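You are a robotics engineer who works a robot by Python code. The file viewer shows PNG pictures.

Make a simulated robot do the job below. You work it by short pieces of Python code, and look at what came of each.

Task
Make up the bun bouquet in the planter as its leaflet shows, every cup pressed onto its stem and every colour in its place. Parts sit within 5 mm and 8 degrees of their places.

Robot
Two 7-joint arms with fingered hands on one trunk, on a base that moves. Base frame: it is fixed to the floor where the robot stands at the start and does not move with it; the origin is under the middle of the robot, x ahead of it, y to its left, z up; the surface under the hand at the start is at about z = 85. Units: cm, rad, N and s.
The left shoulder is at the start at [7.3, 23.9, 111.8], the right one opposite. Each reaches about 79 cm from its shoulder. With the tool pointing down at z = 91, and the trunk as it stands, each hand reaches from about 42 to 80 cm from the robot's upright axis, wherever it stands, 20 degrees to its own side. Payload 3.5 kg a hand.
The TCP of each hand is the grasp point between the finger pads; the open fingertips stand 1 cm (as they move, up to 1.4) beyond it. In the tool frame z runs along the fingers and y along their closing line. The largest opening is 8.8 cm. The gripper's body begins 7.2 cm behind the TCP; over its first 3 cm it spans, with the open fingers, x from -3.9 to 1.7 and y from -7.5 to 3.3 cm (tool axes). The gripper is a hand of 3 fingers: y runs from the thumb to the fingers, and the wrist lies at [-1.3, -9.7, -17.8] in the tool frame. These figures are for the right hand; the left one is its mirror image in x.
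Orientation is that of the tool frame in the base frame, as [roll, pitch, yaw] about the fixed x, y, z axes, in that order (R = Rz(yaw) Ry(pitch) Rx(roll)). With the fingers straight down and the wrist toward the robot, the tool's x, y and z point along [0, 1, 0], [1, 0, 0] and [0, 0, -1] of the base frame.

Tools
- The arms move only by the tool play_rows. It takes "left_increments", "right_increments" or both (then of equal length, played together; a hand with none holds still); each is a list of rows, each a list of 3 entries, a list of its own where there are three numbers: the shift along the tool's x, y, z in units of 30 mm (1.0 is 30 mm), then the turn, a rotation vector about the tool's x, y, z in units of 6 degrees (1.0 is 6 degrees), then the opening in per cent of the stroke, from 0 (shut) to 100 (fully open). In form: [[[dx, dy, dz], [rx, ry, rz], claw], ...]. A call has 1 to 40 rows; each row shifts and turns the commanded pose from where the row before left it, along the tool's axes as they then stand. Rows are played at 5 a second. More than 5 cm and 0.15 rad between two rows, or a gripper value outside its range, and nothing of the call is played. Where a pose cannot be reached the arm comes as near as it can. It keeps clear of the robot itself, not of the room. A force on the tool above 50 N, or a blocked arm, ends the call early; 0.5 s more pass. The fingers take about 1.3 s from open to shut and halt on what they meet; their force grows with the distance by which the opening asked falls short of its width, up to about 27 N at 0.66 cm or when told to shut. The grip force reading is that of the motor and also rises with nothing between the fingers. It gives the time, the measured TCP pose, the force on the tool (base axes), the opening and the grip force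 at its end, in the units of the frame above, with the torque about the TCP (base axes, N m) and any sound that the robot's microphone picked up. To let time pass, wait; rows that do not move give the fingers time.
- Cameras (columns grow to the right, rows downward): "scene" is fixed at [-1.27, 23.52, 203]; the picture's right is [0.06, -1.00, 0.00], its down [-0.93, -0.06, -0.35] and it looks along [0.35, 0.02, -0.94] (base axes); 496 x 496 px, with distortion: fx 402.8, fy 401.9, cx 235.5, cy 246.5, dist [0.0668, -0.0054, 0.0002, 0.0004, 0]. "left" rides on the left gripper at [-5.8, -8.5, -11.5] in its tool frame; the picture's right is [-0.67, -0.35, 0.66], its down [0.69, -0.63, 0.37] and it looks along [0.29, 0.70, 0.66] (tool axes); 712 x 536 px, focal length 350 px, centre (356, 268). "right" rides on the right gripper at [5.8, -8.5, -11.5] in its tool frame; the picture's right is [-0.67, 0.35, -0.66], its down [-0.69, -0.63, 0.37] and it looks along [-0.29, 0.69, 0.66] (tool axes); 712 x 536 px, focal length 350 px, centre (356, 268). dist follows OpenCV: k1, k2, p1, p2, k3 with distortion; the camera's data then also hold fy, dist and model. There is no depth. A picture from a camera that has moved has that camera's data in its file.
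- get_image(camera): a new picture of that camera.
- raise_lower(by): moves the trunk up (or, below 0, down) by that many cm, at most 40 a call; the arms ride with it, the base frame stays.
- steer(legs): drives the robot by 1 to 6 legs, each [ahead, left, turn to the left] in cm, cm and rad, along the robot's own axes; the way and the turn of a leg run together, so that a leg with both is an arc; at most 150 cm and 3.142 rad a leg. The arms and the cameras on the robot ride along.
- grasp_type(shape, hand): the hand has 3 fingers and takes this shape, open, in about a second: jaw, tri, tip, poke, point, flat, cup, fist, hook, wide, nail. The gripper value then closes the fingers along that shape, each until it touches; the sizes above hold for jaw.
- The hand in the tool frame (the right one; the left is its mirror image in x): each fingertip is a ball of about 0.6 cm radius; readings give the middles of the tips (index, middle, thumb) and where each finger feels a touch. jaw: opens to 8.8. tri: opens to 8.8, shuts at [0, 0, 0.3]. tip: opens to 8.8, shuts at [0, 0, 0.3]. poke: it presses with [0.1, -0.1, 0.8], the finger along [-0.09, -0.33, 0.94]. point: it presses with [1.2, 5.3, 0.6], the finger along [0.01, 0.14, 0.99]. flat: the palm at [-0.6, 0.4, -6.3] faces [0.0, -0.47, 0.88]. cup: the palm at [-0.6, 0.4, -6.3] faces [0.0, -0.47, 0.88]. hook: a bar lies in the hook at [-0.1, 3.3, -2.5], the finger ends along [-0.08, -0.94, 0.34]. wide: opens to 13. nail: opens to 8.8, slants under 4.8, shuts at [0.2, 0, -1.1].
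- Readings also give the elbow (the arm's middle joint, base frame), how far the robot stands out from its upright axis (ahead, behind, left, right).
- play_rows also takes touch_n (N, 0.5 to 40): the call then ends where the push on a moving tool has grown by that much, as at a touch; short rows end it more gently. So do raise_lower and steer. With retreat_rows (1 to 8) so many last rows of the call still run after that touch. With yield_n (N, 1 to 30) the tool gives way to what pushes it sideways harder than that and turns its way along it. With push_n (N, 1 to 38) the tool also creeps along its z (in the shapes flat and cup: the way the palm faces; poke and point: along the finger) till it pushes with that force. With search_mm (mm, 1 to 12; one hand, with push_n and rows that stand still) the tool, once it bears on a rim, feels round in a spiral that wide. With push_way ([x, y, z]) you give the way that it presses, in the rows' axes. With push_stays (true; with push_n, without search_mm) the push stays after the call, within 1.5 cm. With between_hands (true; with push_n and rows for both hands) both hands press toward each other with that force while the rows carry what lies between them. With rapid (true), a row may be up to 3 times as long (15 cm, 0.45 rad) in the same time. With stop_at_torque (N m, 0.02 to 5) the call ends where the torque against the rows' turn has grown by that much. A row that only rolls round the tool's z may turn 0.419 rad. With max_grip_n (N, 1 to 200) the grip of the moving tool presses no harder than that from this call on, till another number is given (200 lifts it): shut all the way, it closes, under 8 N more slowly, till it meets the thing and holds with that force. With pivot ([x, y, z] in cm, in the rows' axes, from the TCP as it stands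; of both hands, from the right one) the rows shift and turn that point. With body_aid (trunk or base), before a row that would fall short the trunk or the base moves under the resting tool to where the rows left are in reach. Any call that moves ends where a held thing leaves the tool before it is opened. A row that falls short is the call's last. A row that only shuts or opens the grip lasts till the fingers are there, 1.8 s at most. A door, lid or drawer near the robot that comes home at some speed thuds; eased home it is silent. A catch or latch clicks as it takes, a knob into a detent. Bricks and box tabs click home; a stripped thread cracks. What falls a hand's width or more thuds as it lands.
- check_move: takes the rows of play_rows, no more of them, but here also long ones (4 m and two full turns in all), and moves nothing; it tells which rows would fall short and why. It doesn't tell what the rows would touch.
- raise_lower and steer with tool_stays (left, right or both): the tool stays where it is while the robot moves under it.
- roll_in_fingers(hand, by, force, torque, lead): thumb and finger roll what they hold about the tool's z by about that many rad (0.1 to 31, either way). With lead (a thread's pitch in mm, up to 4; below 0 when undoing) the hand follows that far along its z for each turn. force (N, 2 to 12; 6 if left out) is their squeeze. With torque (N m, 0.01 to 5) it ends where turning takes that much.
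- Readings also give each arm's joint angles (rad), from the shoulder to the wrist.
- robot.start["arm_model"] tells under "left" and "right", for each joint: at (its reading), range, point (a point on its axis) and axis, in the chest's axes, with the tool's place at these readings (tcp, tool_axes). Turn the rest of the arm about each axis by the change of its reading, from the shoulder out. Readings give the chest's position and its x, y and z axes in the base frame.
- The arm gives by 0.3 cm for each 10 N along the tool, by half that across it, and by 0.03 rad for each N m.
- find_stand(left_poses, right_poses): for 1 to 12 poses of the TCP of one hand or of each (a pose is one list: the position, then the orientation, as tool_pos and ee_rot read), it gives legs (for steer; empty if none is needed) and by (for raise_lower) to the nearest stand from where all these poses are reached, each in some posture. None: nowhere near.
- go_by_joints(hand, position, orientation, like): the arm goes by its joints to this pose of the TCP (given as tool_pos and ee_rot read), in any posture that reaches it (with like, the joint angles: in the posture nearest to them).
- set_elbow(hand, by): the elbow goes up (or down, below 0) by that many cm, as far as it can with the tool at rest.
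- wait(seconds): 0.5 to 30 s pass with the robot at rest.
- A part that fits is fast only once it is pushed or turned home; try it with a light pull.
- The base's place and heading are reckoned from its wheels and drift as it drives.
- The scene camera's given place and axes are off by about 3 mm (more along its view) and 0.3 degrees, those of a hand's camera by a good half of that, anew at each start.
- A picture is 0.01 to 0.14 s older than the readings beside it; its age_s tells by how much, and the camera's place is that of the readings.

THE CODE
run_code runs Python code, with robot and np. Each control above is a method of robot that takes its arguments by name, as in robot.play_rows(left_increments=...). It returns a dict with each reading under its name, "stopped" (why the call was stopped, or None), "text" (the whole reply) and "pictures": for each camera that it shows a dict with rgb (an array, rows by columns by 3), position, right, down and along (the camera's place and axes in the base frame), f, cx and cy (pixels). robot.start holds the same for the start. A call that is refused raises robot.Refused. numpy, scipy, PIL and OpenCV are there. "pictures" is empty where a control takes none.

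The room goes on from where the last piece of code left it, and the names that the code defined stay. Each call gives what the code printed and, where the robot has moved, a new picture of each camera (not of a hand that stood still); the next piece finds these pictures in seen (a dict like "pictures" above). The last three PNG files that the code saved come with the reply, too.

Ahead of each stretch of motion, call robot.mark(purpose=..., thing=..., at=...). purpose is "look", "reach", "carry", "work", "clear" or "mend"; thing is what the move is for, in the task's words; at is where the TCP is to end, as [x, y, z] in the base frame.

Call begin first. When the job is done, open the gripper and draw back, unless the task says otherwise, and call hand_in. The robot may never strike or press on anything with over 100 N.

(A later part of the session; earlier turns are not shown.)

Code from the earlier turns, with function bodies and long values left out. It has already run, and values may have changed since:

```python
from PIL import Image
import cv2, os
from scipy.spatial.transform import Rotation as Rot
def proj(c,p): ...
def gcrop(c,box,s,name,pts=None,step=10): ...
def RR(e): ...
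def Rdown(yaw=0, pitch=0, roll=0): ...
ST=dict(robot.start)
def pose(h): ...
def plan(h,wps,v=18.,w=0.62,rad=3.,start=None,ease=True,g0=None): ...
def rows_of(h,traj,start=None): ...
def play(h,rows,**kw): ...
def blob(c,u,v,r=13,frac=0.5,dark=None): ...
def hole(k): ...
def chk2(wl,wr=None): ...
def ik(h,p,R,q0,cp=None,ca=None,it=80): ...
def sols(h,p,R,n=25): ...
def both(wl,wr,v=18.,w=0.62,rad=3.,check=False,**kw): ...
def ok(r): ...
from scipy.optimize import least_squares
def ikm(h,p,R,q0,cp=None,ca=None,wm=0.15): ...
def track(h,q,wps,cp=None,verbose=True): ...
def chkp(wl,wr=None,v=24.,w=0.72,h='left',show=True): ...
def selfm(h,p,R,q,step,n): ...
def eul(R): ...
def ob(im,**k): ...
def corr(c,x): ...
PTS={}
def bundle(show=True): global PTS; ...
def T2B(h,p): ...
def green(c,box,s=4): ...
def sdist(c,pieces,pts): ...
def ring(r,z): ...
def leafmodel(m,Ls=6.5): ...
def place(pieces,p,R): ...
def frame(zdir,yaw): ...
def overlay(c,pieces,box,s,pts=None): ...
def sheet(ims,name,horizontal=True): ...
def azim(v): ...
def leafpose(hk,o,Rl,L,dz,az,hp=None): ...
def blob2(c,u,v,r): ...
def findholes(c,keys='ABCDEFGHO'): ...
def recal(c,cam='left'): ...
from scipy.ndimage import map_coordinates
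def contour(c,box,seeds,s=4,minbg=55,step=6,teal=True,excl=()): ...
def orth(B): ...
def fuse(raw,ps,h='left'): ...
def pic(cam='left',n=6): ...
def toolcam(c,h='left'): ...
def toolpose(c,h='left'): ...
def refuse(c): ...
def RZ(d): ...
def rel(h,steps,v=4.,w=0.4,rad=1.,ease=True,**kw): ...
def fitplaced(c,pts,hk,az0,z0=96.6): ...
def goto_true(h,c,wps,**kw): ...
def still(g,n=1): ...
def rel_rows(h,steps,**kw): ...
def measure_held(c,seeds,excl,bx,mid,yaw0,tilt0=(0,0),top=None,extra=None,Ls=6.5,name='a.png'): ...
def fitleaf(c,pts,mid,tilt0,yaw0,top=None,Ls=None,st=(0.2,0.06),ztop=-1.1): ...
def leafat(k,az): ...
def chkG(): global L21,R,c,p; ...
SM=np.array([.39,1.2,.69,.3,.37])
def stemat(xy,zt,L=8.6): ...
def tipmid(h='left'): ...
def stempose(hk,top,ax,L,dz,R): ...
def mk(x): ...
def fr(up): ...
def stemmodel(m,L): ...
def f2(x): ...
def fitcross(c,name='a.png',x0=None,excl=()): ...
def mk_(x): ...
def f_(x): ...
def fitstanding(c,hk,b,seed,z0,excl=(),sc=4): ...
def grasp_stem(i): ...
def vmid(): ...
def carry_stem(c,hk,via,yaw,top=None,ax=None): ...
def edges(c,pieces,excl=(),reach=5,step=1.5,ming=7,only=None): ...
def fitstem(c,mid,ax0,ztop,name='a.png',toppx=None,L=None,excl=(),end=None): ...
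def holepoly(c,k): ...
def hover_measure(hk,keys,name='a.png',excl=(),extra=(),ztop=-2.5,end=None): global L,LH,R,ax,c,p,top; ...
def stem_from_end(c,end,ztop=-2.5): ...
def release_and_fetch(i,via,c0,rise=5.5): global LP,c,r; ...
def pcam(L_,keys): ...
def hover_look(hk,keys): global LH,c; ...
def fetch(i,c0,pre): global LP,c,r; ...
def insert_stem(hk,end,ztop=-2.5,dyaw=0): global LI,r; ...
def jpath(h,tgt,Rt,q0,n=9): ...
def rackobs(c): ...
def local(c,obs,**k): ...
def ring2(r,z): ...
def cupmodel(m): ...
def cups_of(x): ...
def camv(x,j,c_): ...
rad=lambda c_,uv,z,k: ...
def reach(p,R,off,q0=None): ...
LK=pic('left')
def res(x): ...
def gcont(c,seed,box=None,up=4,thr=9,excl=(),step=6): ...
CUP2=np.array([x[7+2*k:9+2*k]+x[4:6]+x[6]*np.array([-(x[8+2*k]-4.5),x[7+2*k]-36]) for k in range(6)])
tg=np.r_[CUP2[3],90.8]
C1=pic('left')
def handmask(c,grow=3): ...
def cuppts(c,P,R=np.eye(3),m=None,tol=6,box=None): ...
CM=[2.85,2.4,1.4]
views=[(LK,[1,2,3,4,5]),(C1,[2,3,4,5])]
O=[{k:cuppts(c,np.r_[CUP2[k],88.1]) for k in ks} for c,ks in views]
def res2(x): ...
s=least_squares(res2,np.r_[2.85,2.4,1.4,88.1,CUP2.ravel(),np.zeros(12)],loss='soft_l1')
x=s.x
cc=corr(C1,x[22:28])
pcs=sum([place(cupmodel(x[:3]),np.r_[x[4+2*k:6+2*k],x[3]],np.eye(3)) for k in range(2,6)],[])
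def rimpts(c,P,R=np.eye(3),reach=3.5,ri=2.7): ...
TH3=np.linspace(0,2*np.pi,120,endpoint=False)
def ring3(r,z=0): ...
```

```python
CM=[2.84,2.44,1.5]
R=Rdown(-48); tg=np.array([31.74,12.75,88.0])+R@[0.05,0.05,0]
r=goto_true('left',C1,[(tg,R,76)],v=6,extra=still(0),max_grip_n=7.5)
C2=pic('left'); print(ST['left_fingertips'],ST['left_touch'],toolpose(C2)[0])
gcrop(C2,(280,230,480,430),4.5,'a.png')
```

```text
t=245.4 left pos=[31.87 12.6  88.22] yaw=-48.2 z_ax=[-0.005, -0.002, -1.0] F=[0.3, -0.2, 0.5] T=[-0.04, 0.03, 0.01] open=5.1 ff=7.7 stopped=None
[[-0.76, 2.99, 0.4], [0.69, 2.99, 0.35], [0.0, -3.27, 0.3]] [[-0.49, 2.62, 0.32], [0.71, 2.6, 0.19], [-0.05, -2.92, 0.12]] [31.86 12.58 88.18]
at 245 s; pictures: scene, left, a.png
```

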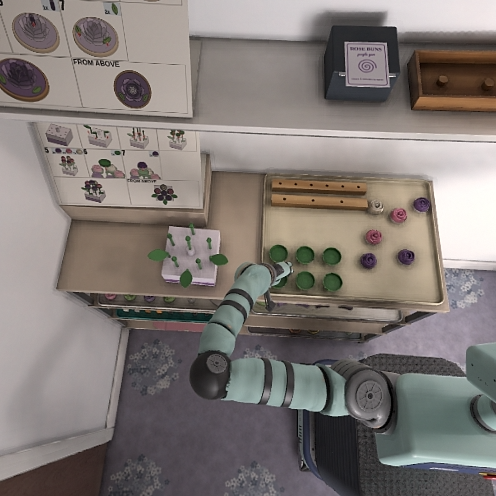

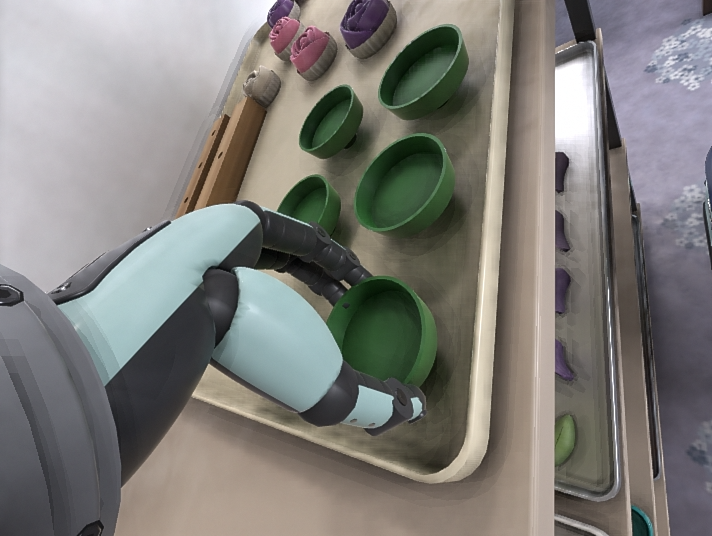

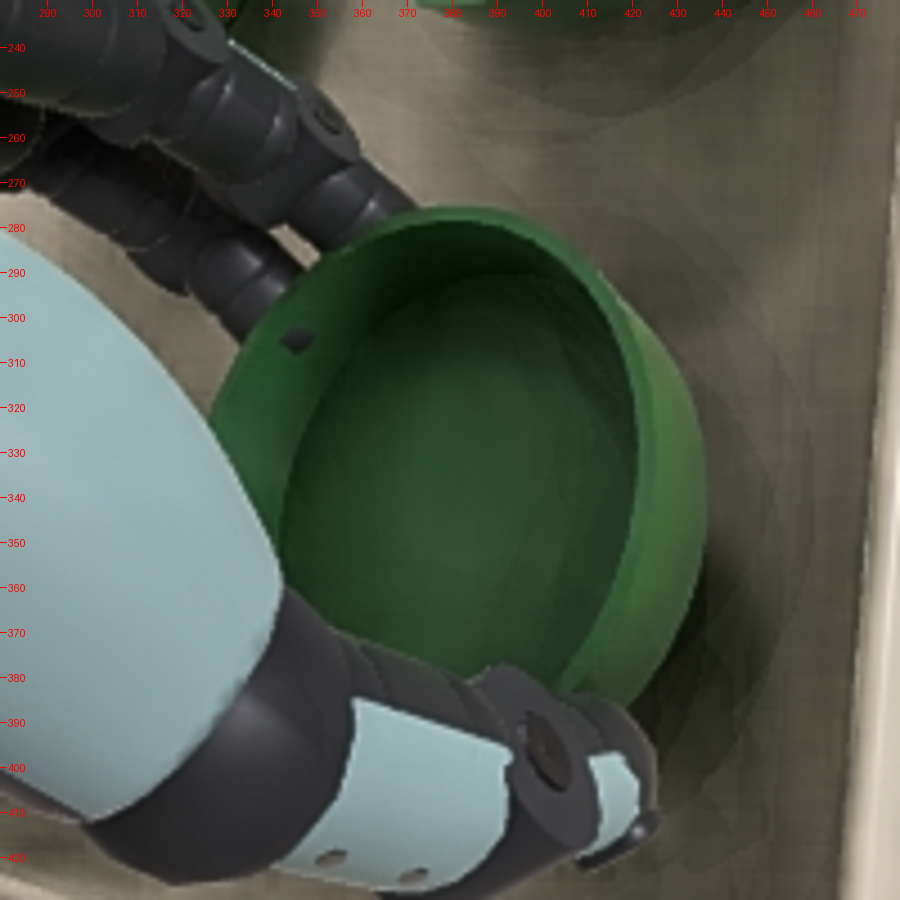

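```python
FL=np.diag([1.,-1,-1])
def cupR(t): return Rot.from_rotvec([t[0],t[1],0]).as_matrix()@FL     # cup axes in the tool frame
def ringedges(c,P,R,r,z,sel=None,reach=1.75,ming=3.5):
    im=c['rgb'].astype(np.float32); Y=cv2.GaussianBlur(im@np.float32([.3,.59,.11]),(0,0),.5); hm=handmask(c,4); out=[]
    ts=np.arange(-reach-.5,reach+.51,.125)
    for a in np.radians(np.arange(0,360,3)):
        e=np.array([np.cos(a),np.sin(a),0]); t=np.array([-e[1],e[0],0]); X=P+R@(e*r+[0,0,z])
        q=proj(c,X)
        if sel is not None and not sel(q): continue
        T=proj(c,X+R@t*.05)-q; n=np.array([T[1],-T[0]]);n/=np.linalg.norm(n)
        if not(6<q[0]<705 and 6<q[1]<529) or hm[int(round(q[1])),int(round(q[0]))]: continue
        pr=map_coordinates(Y,[q[1]+ts*n[1],q[0]+ts*n[0]],order=3,mode='nearest',prefilter=False); g=abs(pr[8:]-pr[:-8]); i=g.argmax()
        if g[i]>ming and 0<i<len(g)-1: out.append(q+n*ts[4+i])
    return np.array(out).reshape(-1,2)
CI=dict(ri=2.68,rf=2.36,hf=1.3)
def fitheld(c,x0=(0,-.15,-.1,0,0),name='a.png',free=False,tips=True):
    t=toolcam(c); x=np.r_[x0,CI['ri'],CI['rf'],CI['hf'],CM]; F=np.array(ST['left_fingertips'])
    pri=x[5:].copy()
    for it in range(4):
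        P,R=x[:3],cupR(x[3:5]); o=cuppts(t,P,R,m=x[8:11],tol=[9,4,2.5,2][it])
        ins=lambda q:sdist(t,place([ring3(x[5])],P,R),q[None])[0]<-3
        e1=ringedges(t,P,R,x[5],0) if it else np.zeros((0,2)); e2=ringedges(t,P,R,x[6],-x[7],sel=ins,reach=2.5,ming=2.5) if it else np.zeros((0,2))
        def f(y):
            P,R=y[:3],cupR(y[3:5]); L=(F-P)@R; rad=np.linalg.norm(L[:,:2],axis=1)-(y[8]+(y[8]-y[9])/y[10]*np.minimum(L[:,2],0))
            r=[sdist(t,place(cupmodel(y[8:11]),P,R),o)/.5/np.sqrt(len(o)/25),(y[5:]-pri)/(.06 if free else .002),y[3:5]/.1]
            if tips: r.append((rad-0.45)/.08)
            if len(e1)>5: r.append(sdist(t,place([ring3(y[5])],P,R),e1)/.35/np.sqrt(max(1,len(e1)/25)))
            if len(e2)>5: r.append(sdist(t,place([ring3(y[6],-y[7])],P,R),e2)/.5/np.sqrt(max(1,len(e2)/10)))
            return np.concatenate(r)
        s=least_squares(f,x,loss='soft_l1'); x=s.x
    P,R=x[:3],cupR(x[3:5]); cov=np.linalg.inv(s.jac.T@s.jac)
    print('rim centre',P,'tilt',np.degrees(x[3:5]),'sd',np.sqrt(np.diag(cov))[:3],np.degrees(np.sqrt(np.diag(cov))[3:5]),'hub',P+R@[0,0,-3.0],'cost %.1f'%s.cost,x[5:] if free else '')
    if name: Image.fromarray(overlay(t,place(cupmodel(x[8:11])+[ring3(x[5]),ring3(x[6],-x[7])],P,R),(305,255,465,415),6,np.r_[o[::2],e1,e2])).save(name)
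    return x
xh=fitheld(C2,free=True)
p,R=toolpose(C2);print('world',p+R@xh[:3],R@cupR(xh[3:5])[:,2])
```

```text
rim centre [ 0.09 -0.11 -0.04] tilt [-1.6   0.39] sd [0.03 0.04 0.06] [0.5  0.41] hub [ 0.11 -0.03  2.96] cost 6.9 [2.64 2.36 1.3  2.83 2.53 1.5 ]
world [31.85 12.73 88.22] [-0.02  0.02  1.  ]
at 245 s; pictures: a.png
```

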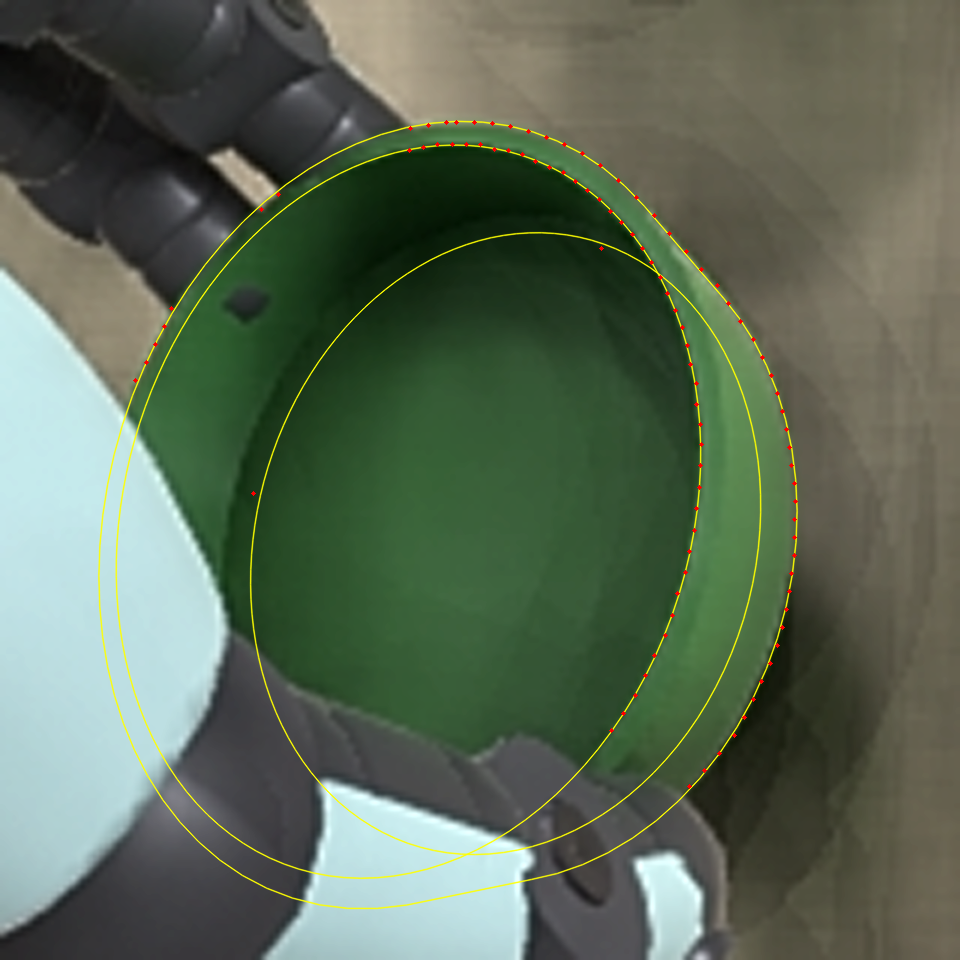

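```python
CM=[2.84,2.53,1.5];CI=dict(ri=2.65,rf=2.42,hf=1.17)
DR=np.array([-0.05,0.15,0])
TOP={k:np.r_[PTS['h'+k][:2],100.35]+DR for k in 'ABDFH'}; TOP['O']=np.array([37.35,38.14,104.4])+DR
robot.mark(purpose='carry',thing='cup',at=list(TOP['H']+[0,0,1.8]))
p,R=toolpose(C2)
r=goto_true('left',C2,[(p+[0,0,7],R,0,12),(np.array([34.5,24,109.5]),Rdown(-15),0),(np.array([38.6,41.5,110.5]),Rdown(12),0),(TOP['H']+[0,0,7.5],Rdown(15),0,10)],v=18,max_grip_n=15)
C3=pic('left'); print(ST['left_joint angles'],ST['left_elbow'],ST['left_fingertips'],toolpose(C3)[0])
xh=fitheld(C3,xh[:5],free=True)
pcs=sum([stemat(TOP[k][:2],TOP[k][2],7.45+(k=='O')*1.05) for k in TOP],[])
Image.fromarray(overlay(C3,pcs,(380,130,712,536),2.5)).save('b.png')
```

```text
t=249.4 left pos=[ 39.16  43.97 107.95] yaw=14.9 z_ax=[0.002, 0.004, -1.0] F=[0.2, -0.1, 0.3] T=[-0.01, 0.03, 0.04] open=4.69 ff=14.9 stopped=None
[1.805, 1.915, -1.642, 1.089, 2.316, -1.244, 0.115] [4.81, 27.41, 121.67] [[-0.84, 2.9, 0.36], [0.7, 2.88, 0.28], [-0.01, -3.1, 0.22]] [ 39.14  43.97 107.97]
rim centre [ 0.16 -0.08 -0.  ] tilt [-4.65 -0.32] sd [0.04 0.06 0.08] [0.51 0.5 ] hub [0.15 0.16 2.99] cost 40.5 [2.63 2.39 1.16 2.79 2.48 1.45]
at 249 s; pictures: scene, left, a.png, b.png
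```

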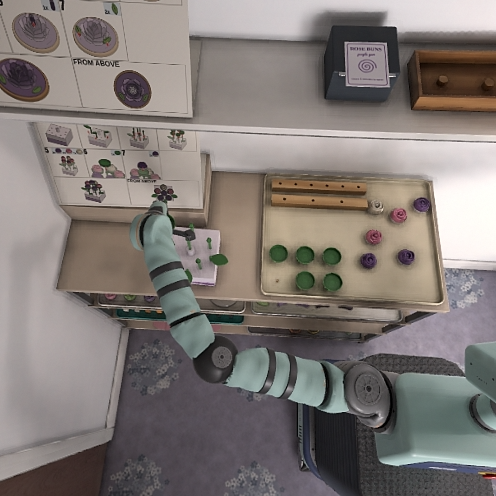

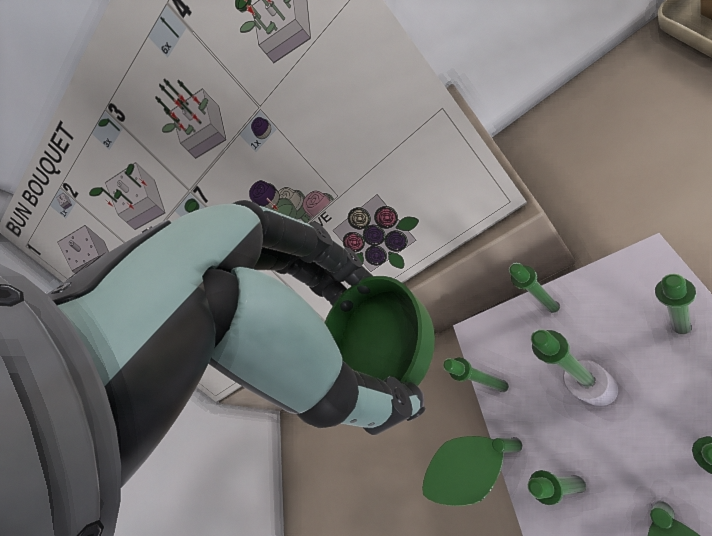

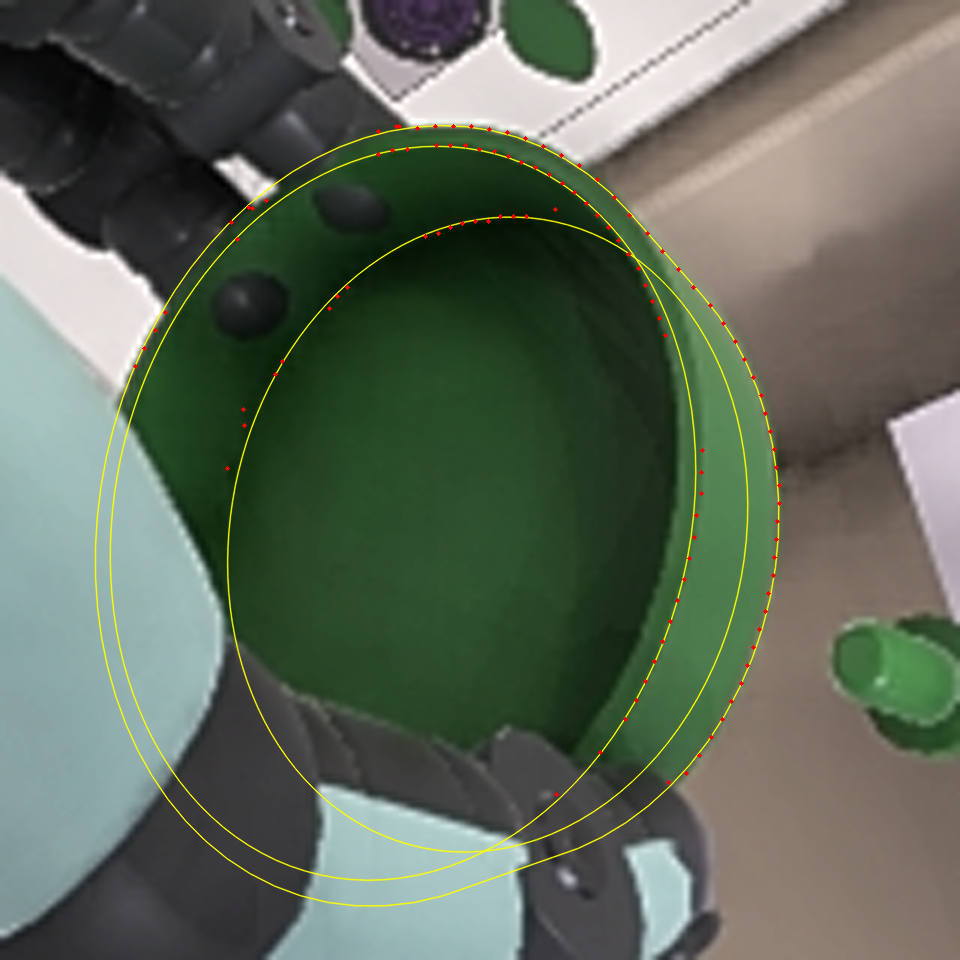

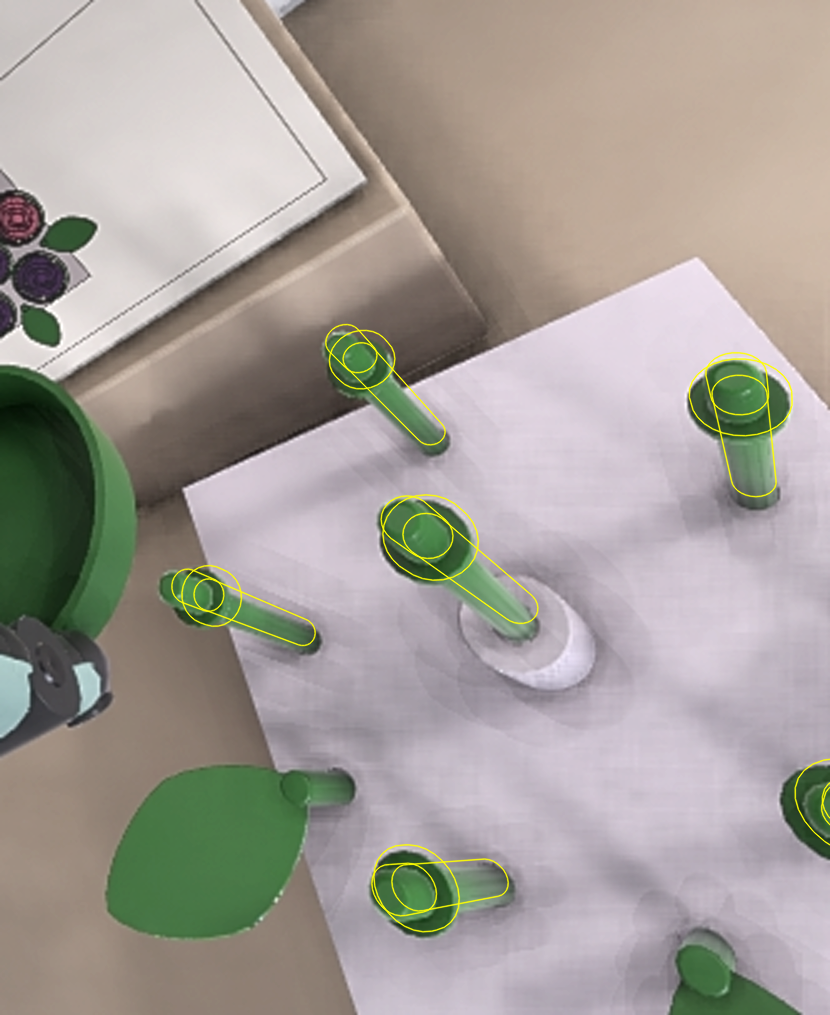

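```python
def ringedges(c,P,R,r,z,sel=None,reach=1.75,ming=3.5,pol=1):
    im=c['rgb'].astype(np.float32); Y=cv2.GaussianBlur(im@np.float32([.3,.59,.11]),(0,0),.5); hm=handmask(c,4); out=[]
    ts=np.arange(-reach-.5,reach+.51,.125)
    for a in np.radians(np.arange(0,360,3)):
        e=np.array([np.cos(a),np.sin(a),0]); t=np.array([-e[1],e[0],0]); X=P+R@(e*r+[0,0,z])
        q=proj(c,X)
        if sel is not None and not sel(q): continue
        T=proj(c,X+R@t*.05)-q; n=np.array([T[1],-T[0]]);n/=np.linalg.norm(n)
        if n@(proj(c,X+R@e*.05)-q)<0: n=-n
        if not(6<q[0]<705 and 6<q[1]<529) or hm[int(round(q[1])),int(round(q[0]))]: continue
        pr=map_coordinates(Y,[q[1]+ts*n[1],q[0]+ts*n[0]],order=3,mode='nearest',prefilter=False); g=pr[8:]-pr[:-8]
        if pol==0: g=abs(g); i=g.argmax()
        else:
            pk=[i for i in range(1,len(g)-1) if g[i]>=g[i-1] and g[i]>=g[i+1] and g[i]>max(ming,0.3*g.max())]
            if not pk: continue
            i=pk[0]
        if g[i]>ming and 0<i<len(g)-1: out.append(q+n*ts[4+i])
    return np.array(out).reshape(-1,2)
def fitheld(c,x0=(0,-.15,-.1,0,0),name='a.png',free=False,tips=True,pen=0.45):
    t=toolcam(c); x=np.r_[x0,CI['ri'],CI['rf'],CI['hf'],CM]; F=np.array(ST['left_fingertips'])
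    pri=x[5:].copy()
    for it in range(5):
        P,R=x[:3],cupR(x[3:5]); o=cuppts(t,P,R,m=x[8:11],tol=[9,4,2.5,2,2][it])
        ins=lambda q:sdist(t,place([ring3(x[5])],P,R),q[None])[0]<-4
        e1=ringedges(t,P,R,x[5],0,reach=[0,5,3.5,2,2][it]) if it else np.zeros((0,2)); e2=ringedges(t,P,R,x[6],-x[7],sel=ins,reach=2.5,ming=2.,pol=0) if it>1 else np.zeros((0,2))
        def f(y):
            P,R=y[:3],cupR(y[3:5]); L=(F-P)@R; rad=np.linalg.norm(L[:,:2],axis=1)-(y[8]+(y[8]-y[9])/y[10]*np.minimum(L[:,2],0))
            r=[sdist(t,place(cupmodel(y[8:11]),P,R),o)/.5/np.sqrt(len(o)/25),(y[5:]-pri)/(.06 if free else .002),y[3:5]/.1]
            if tips: r.append((rad-rad.mean())/.07)
            if len(e1)>5: r.append(sdist(t,place([ring3(y[5])],P,R),e1)/.35/np.sqrt(max(1,len(e1)/25)))
            if len(e2)>5: r.append(sdist(t,place([ring3(y[6],-y[7])],P,R),e2)/.5/np.sqrt(max(1,len(e2)/10)))
            return np.concatenate(r)
        s=least_squares(f,x,loss='soft_l1'); x=s.x
    P,R=x[:3],cupR(x[3:5]); cov=np.linalg.inv(s.jac.T@s.jac)
    print('rim centre',P,'tilt',np.degrees(x[3:5]),'sd',np.sqrt(np.diag(cov))[:3],np.degrees(np.sqrt(np.diag(cov))[3:5]),'hub',P+R@[0,0,-3.0],'cost %.1f'%s.cost,x[5:] if free else '')
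    if name: Image.fromarray(overlay(t,place(cupmodel(x[8:11])+[ring3(x[5]),ring3(x[6],-x[7])],P,R),(305,255,465,415),6,np.r_[o[::2],e1,e2])).save(name)
    return x
def gpts(c,pcs,tol=5,thr=9):
    uv=proj(c,np.concatenate(pcs)); x0,y0,x1,y1=(int(max(uv[:,0].min()-15,0)),int(max(uv[:,1].min()-15,0)),int(min(uv[:,0].max()+15,712)),int(min(uv[:,1].max()+15,536)))
    im=c['rgb'].astype(np.float32); g=im[...,1]-np.maximum(im[...,0],im[...,2]); up=4
    G=cv2.resize(g[y0:y1,x0:x1],None,fx=up,fy=up,interpolation=cv2.INTER_LINEAR)
    cs,_=cv2.findContours((G>thr).astype(np.uint8),cv2.RETR_LIST,cv2.CHAIN_APPROX_NONE)
    Q=np.concatenate([k[:,0] for k in cs if len(k)>60]).astype(float); Q=((Q+.5)/up-.5+[x0,y0])[::4]
    Q=Q[(Q[:,0]>x0+2)&(Q[:,0]<x1-3)&(Q[:,1]>y0+2)&(Q[:,1]<y1-3)]
    return Q[abs(sdist(c,pcs,Q))<tol]
def fitpin(c,k,name=None,zs=0.03,L=3.2):
    hp=PTS['h'+k]+DR; x=TOP[k].copy()
    mk_=lambda p,L:place(stemmodel(SM,L),p,frame(p-hp,0))
    for tol in(7,3,2):
        Q=gpts(c,mk_(x,L),tol); ax=(x-hp)/np.linalg.norm(x-hp); a,b=proj(c,x),proj(c,x-ax*(L-.8)); u=(b-a)/np.linalg.norm(b-a)
        Q=Q[((Q-b)@u<0)|(abs(sdist(c,mk_(x,L)[1:2],Q))<tol)]
        s=least_squares(lambda p:np.r_[sdist(c,mk_(p,L+2),Q)/.6/np.sqrt(len(Q)/30),(p[2]-TOP[k][2])/zs],x,loss='soft_l1'); x=s.x
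    print('pin',k,x,'lean off',x[:2]-hp[:2],'n',len(Q),'cost %.1f'%s.cost)
    if name:
        uv=proj(c,x).astype(int); Image.fromarray(overlay(c,mk_(x,7),(uv[0]-35,uv[1]-35,min(uv[0]+65,712),min(uv[1]+45,536)),9,Q[::2])).save(name)
    return x
xa=fitheld(C2,name=None,free=True); xb=fitheld(C3,free=True)
xa=fitheld(C2,name=None); xh=fitheld(C3)
for k in 'ABFO': fitpin(C3,k)
pin=fitpin(C3,'H','b.png')
```

```text
rim centre [ 0.14 -0.06  0.  ] tilt [-1.77  1.13] sd [0.04 0.05 0.07] [0.46 0.36] hub [0.19 0.03 3.  ] cost 21.3 [2.66 2.47 1.15 2.84 2.58 1.49]
rim centre [ 0.2  -0.08 -0.16] tilt [-0.3   0.83] sd [0.04 0.05 0.07] [0.47 0.38] hub [ 0.24 -0.06  2.84] cost 32.2 [2.67 2.51 1.19 2.83 2.56 1.49]
rim centre [ 0.08 -0.16 -0.13] tilt [-2.13  0.74] sd [0.01 0.03 0.05] [0.29 0.29] hub [ 0.12 -0.05  2.87] cost 42.5 
rim centre [ 0.18 -0.09 -0.17] tilt [-1.11  0.56] sd [0.01 0.03 0.05] [0.28 0.32] hub [ 0.21 -0.04  2.82] cost 45.2 
pin A [ 42.72  38.41 100.34] lean off [-0.2   0.14] n 67 cost 11.0
pin B [ 38.66  33.1  100.3 ] lean off [-0.11  0.09] n 84 cost 20.5
pin F [ 32.63  42.1  100.33] lean off [-0.11  0.07] n 84 cost 11.7
pin O [ 37.28  38.36 104.34] lean off [ 0.08 -0.13] n 92 cost 22.0
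pin H [ 39.26  44.18 100.34] lean off [0.06 0.34] n 66 cost 10.6
at 249 s; pictures: a.png, b.png
```

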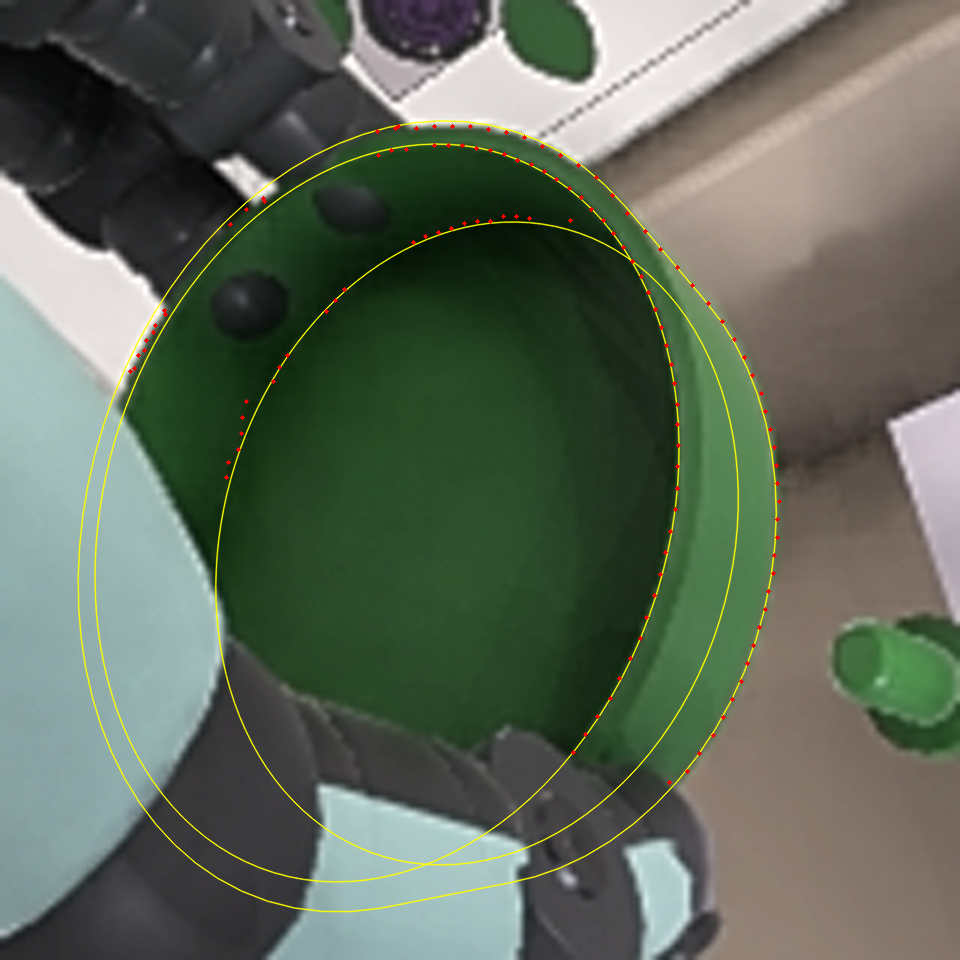

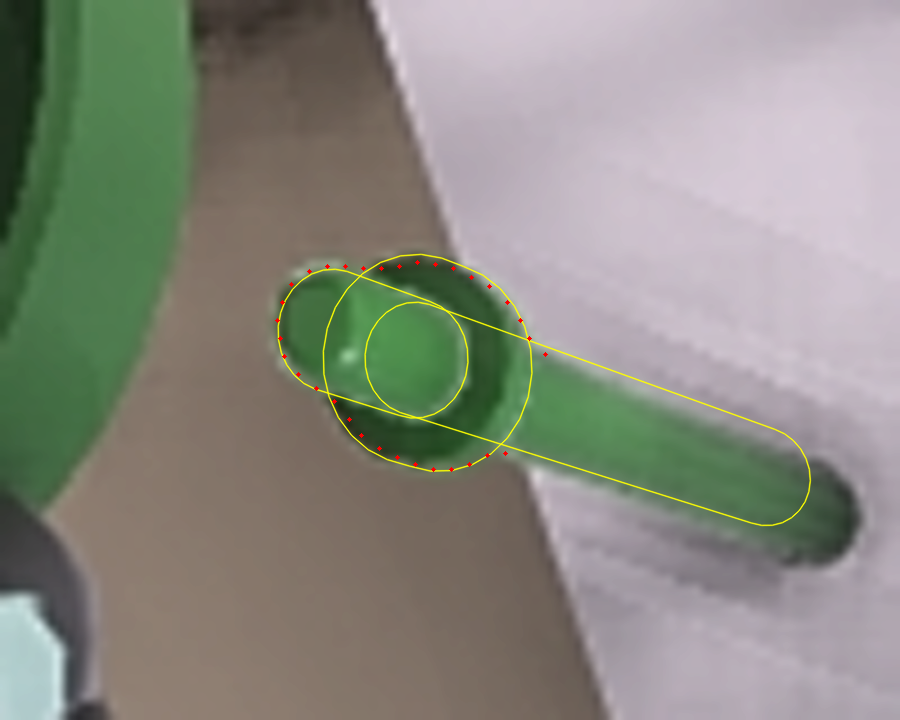

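```python
DR=np.array([-0.15,0.25,0])
def seatpose(xh,pin,yaw,part=0.7):
    Rc=cupR(xh[3:5]); hub=xh[:3]+Rc@[0,0,-3.0]
    R=Rdown(yaw)@Rot.from_rotvec([-xh[3]*part,-xh[4]*part,0]).as_matrix()
    return pin-R@hub,R
tc,Rt=seatpose(xh,pin,15); print(tc)
r=goto_true('left',C3,[(tc+[0,0,2.0],Rt,0),(tc+[0,0,0.5],Rt,0,4)],v=6,rad=1)
C4=pic('left');print(toolpose(C4)[0]-tc)
robot.mark(purpose='work',thing='cup',at=list(tc-[0,0,1.2]))
r=rel('left',[([0,0,-1.9],None,0)],v=1.0,ease=False,touch_n=3)
C5=pic('left');print(toolpose(C5)[0]-tc,r['text'][:200],r.get('heard'));fitheld(C5,xh[:5])
```

```text
[ 39.38  44.01 103.16]
t=251.8 left pos=[ 39.3   43.97 103.71] yaw=15.1 z_ax=[-0.012, -0.012, -1.0] F=[-0.6, 0.3, 0.1] T=[-0.02, 0.0, 0.01] open=4.61 ff=14.8 stopped=None
[ 0.   -0.08  0.49]
t=254.1 left pos=[ 39.25  44.01 101.83] yaw=15.1 z_ax=[-0.012, -0.012, -1.0] F=[0.8, 0.9, 0.2] T=[0.01, -0.01, 0.03] open=4.59 ff=14.7 stopped=None
[-0.1   0.02 -1.37] time: 254.1
left_tool_pos: [39.25, 44.01, 101.83]
left_ee_rot: [-3.127, 0.008, 1.835]
left_force: [0.8, 0.9, 0.2]
left_wrist_torque: [0.01, -0.01, 0.03]
left_opening: 4.59
left_finger_force: 14.7
left None
rim centre [ 0.15 -0.13 -0.27] tilt [-0.86  1.07] sd [0.01 0.03 0.05] [0.27 0.29] hub [ 0.2  -0.09  2.73] cost 31.7
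at 254 s; pictures: scene, left, a.png
```

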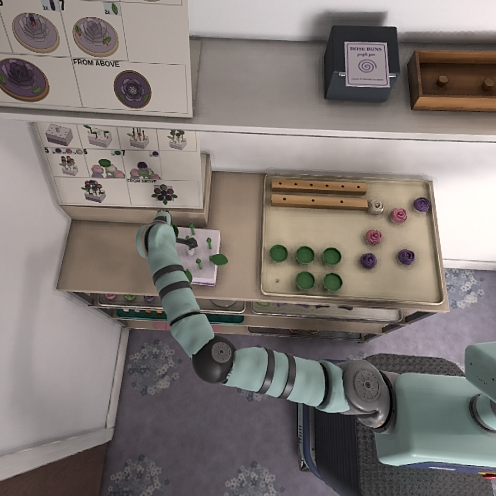

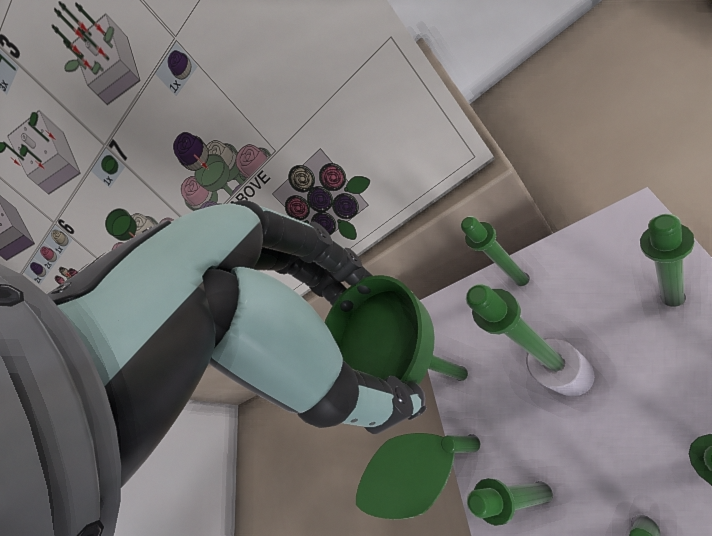

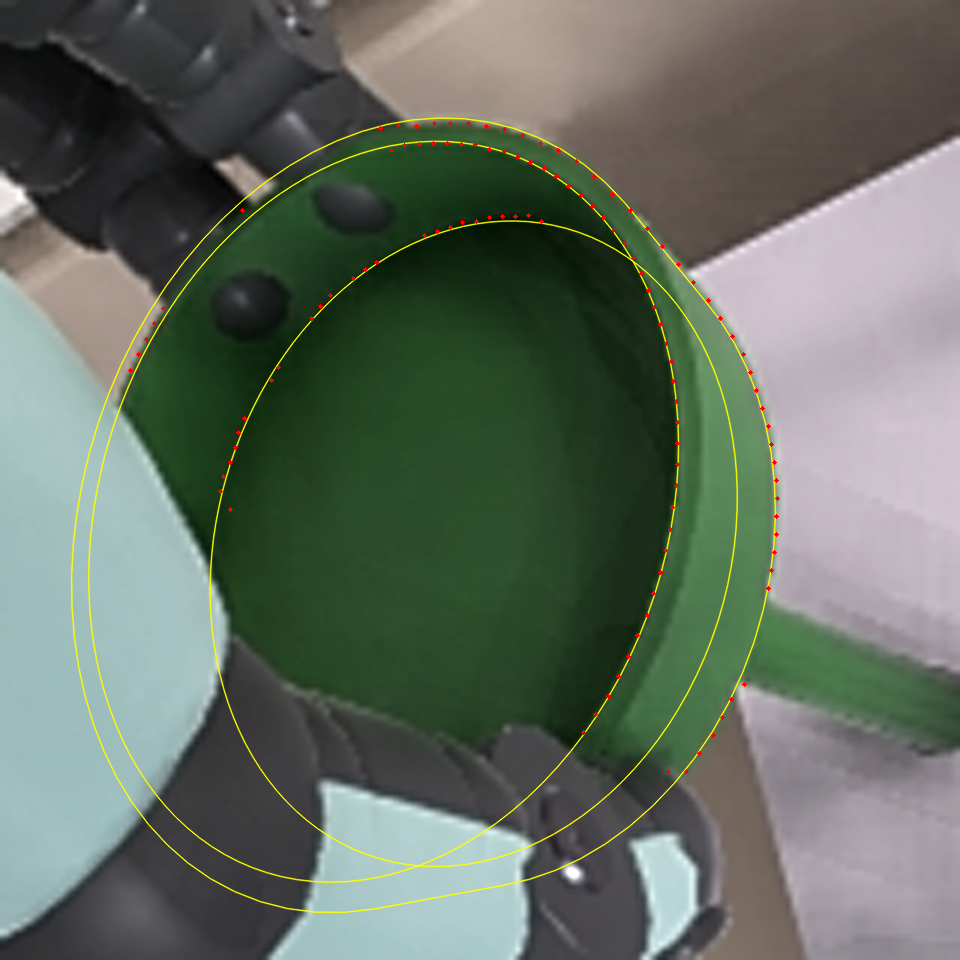

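```python
r=rel('left',[([0,0,-1.2],None,0)],v=0.8,ease=False,touch_n=4)
C6=pic('left');print(toolpose(C6)[0]-tc,r.get('heard'));fitheld(C6,xh[:5],name=None)
S2=pic('scene'); gcrop(S2,(250,235,350,300),9,'a.png')
```

```text
t=255.4 left pos=[ 39.34  43.79 101.77] yaw=15.2 z_ax=[-0.012, -0.012, -1.0] F=[0.9, 0.0, 2.6] T=[-0.02, -0.04, -0.02] open=4.57 ff=14.8 stopped=stopped in row 4 (left hand): the force on the tool changed by as much as was asked; the commanded pose now lies on the row's line, as far along as the tool got
[-0.02 -0.18 -1.49] snap
rim centre [ 0.21 -0.1  -0.25] tilt [-0.92 -0.09] sd [0.01 0.03 0.05] [0.27 0.3 ] hub [ 0.21 -0.05  2.75] cost 46.0
at 255 s; pictures: scene, a.png
```

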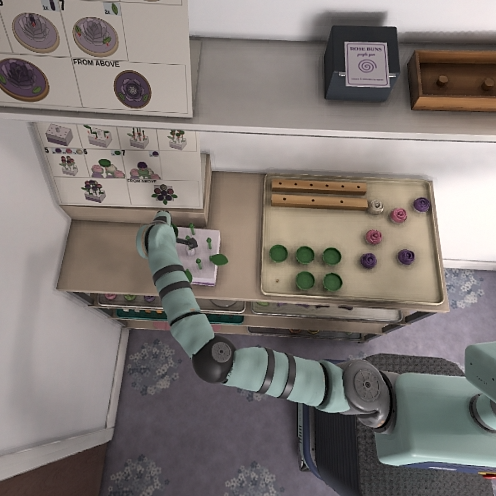

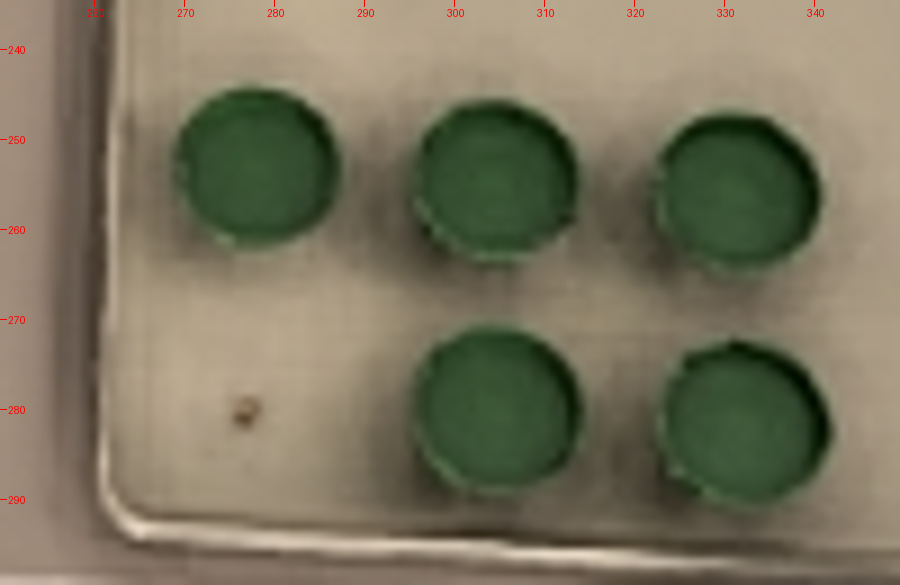

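```python
print(r['text'])
r=rel('left',[([0,0,-0.7],None,0)],v=0.7,ease=False,touch_n=8)
C7=pic('left');print(toolpose(C7)[0]-tc,r.get('heard'));x7=fitheld(C7,xh[:5],name=None)
p,R=toolpose(C7);print('rim world',p+R@x7[:3],R@cupR(x7[3:5])[:,2])
```

```text
time: 255.4
left_tool_pos: [39.34, 43.79, 101.77]
left_ee_rot: [-3.127, 0.008, 1.837]
left_force: [0.9, 0.0, 2.6]
left_wrist_torque: [-0.02, -0.04, -0.02]
left_opening: 4.57
left_finger_force: 14.8
left_shape: tri
left_fingertips: [[-0.84, 2.9, 0.36], [0.7, 2.88, 0.28], [0.07, -3.21, 0.37]]
left_touch: [[-0.66, 2.52, 0.24], [0.7, 2.58, 0.33], [0.14, -2.86, 0.13]]
left_joint angles: [1.663, 1.909, -1.717, 1.15, 2.368, -1.023, 0.021]
left_elbow: [5.22, 27.44, 121.09]
right_tool_pos: [36.5, -54.58, 113.81]
right_ee_rot: [3.14, -0.002, 1.576]
right_force: [0.1, 0.4, -1.0]
right_wrist_torque: [0.01, -0.01, -0.01]
right_opening: 8.78
right_finger_force: 0.1
right_shape: jaw
right_fingertips: [[0.56, 4.86, 0.24], [-0.86, 4.96, 0.22], [-0.04, -4.98, 0.05]]
right_joint angles: [1.93, 1.829, -1.175, 2.203, -1.977, 1.651, -2.765]
right_elbow: [7.25, -76.07, 123.56]
left joints allow a turn about the tool's z of: [0.349, -2.094]
trunk travel left (down, up): [-19.5, 26.0]
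robot x, y, heading: [-6.64, -24.69, 0.004]
stands out: [51.6, 25.3, 72.7, 58.3]
chest position: [-4.09, -24.66, 111.61]
chest axes: [[0.9837, 0.002, -0.1798], [-0.0021, 1.0, -0.0006], [0.1798, 0.001, 0.9837]]
heard: snap
stopped in row 4 (left hand): the force on the tool changed by as much as was asked; the commanded pose now lies on the row's line, as far along as the tool got
t=257.5 left pos=[ 39.39  43.89 101.55] yaw=15.2 z_ax=[-0.012, -0.012, -1.0] F=[0.1, -0.5, 3.7] T=[0.01, 0.01, 0.0] open=4.56 ff=14.9 stopped=stopped in row 6 (left hand): the force on the tool changed by as much as was asked; the commanded pose now lies on the row's line, as far along as the tool got
[ 0.   -0.1  -1.61] None
rim centre [ 0.2  -0.12 -0.34] tilt [-1.11 -0.21] sd [0.01 0.03 0.04] [0.26 0.31] hub [ 0.18 -0.06  2.66] cost 38.3 
rim world [ 39.23  44.08 101.89] [-0.01  0.01  1.  ]
at 257 s; pictures: scene
```

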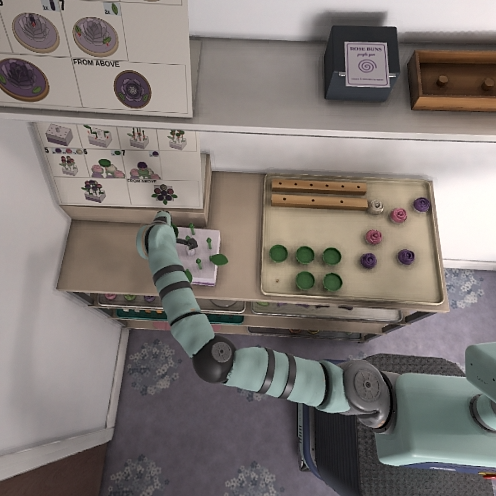

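```python
CUPS3=np.array([[39.9,12.73],[39.9,4.71],[39.9,-3.32],[31.85,12.73],[31.85,4.73],[31.87,-3.32]])
def release(thing,g,dz=6.5,side=(0,0,0),v=12):
    p,R=pose('left'); robot.mark(purpose='clear',thing=thing,at=(p+[0,0,dz]+side).tolist())
    rows=still(g)+rows_of('left',plan('left',[(p+[0,0,dz*.6],R,g),(p+[0,0,dz]+side,R,g)],v=v,g0=g))
    r=play('left',rows); 
    if r.get('heard'): print('HEARD',r['heard'])
    return pic('left')
def fitcup(c,P0,name=None,zs=.05):
    x=np.r_[P0,0,0]; mk=lambda y:Rot.from_rotvec([y[3],y[4],0]).as_matrix()
    for it in range(4):
        P,R=x[:3],mk(x); o=cuppts(c,P,R,tol=[8,4,2.5,2][it]); e1=ringedges(c,P,R,CI['ri'],0,reach=[0,4,3,2][it]) if it else np.zeros((0,2))
        def f(y):
            r=[sdist(c,place(cupmodel(CM),y[:3],mk(y)),o)/.5/np.sqrt(len(o)/25),y[3:]/.04,[(y[2]-P0[2])/zs]]
            if len(e1)>5: r.append(sdist(c,place([ring3(CI['ri'])],y[:3],mk(y)),e1)/.35/np.sqrt(max(1,len(e1)/25)))
            return np.concatenate(r)
        s=least_squares(f,x,loss='soft_l1');x=s.x
    print('cup rim',x[:3],'tilt',np.degrees(x[3:]),'n',len(o),len(e1),'cost %.1f'%s.cost)
    if name:
        uv=proj(c,x[:3]).astype(int); Image.fromarray(overlay(c,place(cupmodel(CM)+[ring3(CI['ri'])],x[:3],mk(x)),(max(uv[0]-80,0),max(uv[1]-80,0),min(uv[0]+80,712),min(uv[1]+80,536)),5,np.r_[o[::2],e1])).save(name)
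    return x
C8=release('cup',78,side=(-0.3,-1.0,0))
fitcup(C8,np.array([39.25,44.1,101.9]),'a.png')
def grabcup(c,k,yaw,y0):
    R=Rdown(yaw); tg=np.r_[CUPS3[k],88.1]+R@[-0.03,0.1,0]; p,_=toolpose(c)
    robot.mark(purpose='reach',thing='cup',at=tg.tolist())
    mid=np.array([(p[0]+tg[0])/2,26.,108.5]); a=(p[1]-26)/(p[1]-tg[1]+8)
    r=goto_true('left',c,[(mid,Rdown(y0+(yaw-y0)*a),80),(tg+[0,0,7],R,80),(tg+[0,0,2],R,80,12),(tg,R,78,6)],v=20,rad=4,extra=still(0),max_grip_n=12)
    if r is None: return None
    if r.get('heard'): print('HEARD',r['heard'])
    c=pic('left'); print(ST['left_joint angles'],ST['left_elbow'],ST['left_fingertips']); return c
C9=grabcup(C8,0,-20,15)
xh=fitheld(C9,name='b.png');p,R=toolpose(C9);print('world',p+R@xh[:3])
```

```text
t=260.0 left pos=[ 39.12  42.89 108.01] yaw=15.2 z_ax=[-0.012, -0.012, -1.0] F=[0.0, -0.9, -0.7] T=[-0.01, 0.02, 0.02] open=6.87 ff=0.1 stopped=None
cup rim [ 39.25  44.07 101.97] tilt [-1.07  0.79] n 127 85 cost 53.9
t=265.3 left pos=[39.92 12.55 87.99] yaw=-20.0 z_ax=[-0.003, -0.003, -1.0] F=[0.5, -0.2, 0.6] T=[0.01, -0.02, -0.03] open=4.75 ff=11.8 stopped=None
[1.508, 1.803, -1.735, 2.065, 1.501, -0.511, 0.518] [8.08, 27.9, 119.5] [[-0.81, 2.92, 0.24], [0.79, 2.84, 0.25], [-0.11, -3.17, 0.12]]
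rim centre [ 0.08 -0.14 -0.21] tilt [-1.25  0.75] sd [0.01 0.03 0.05] [0.28 0.28] hub [ 0.12 -0.08  2.79] cost 41.6 
world [39.81 12.68 88.18]
at 265 s; pictures: scene, left, a.png, b.png
```

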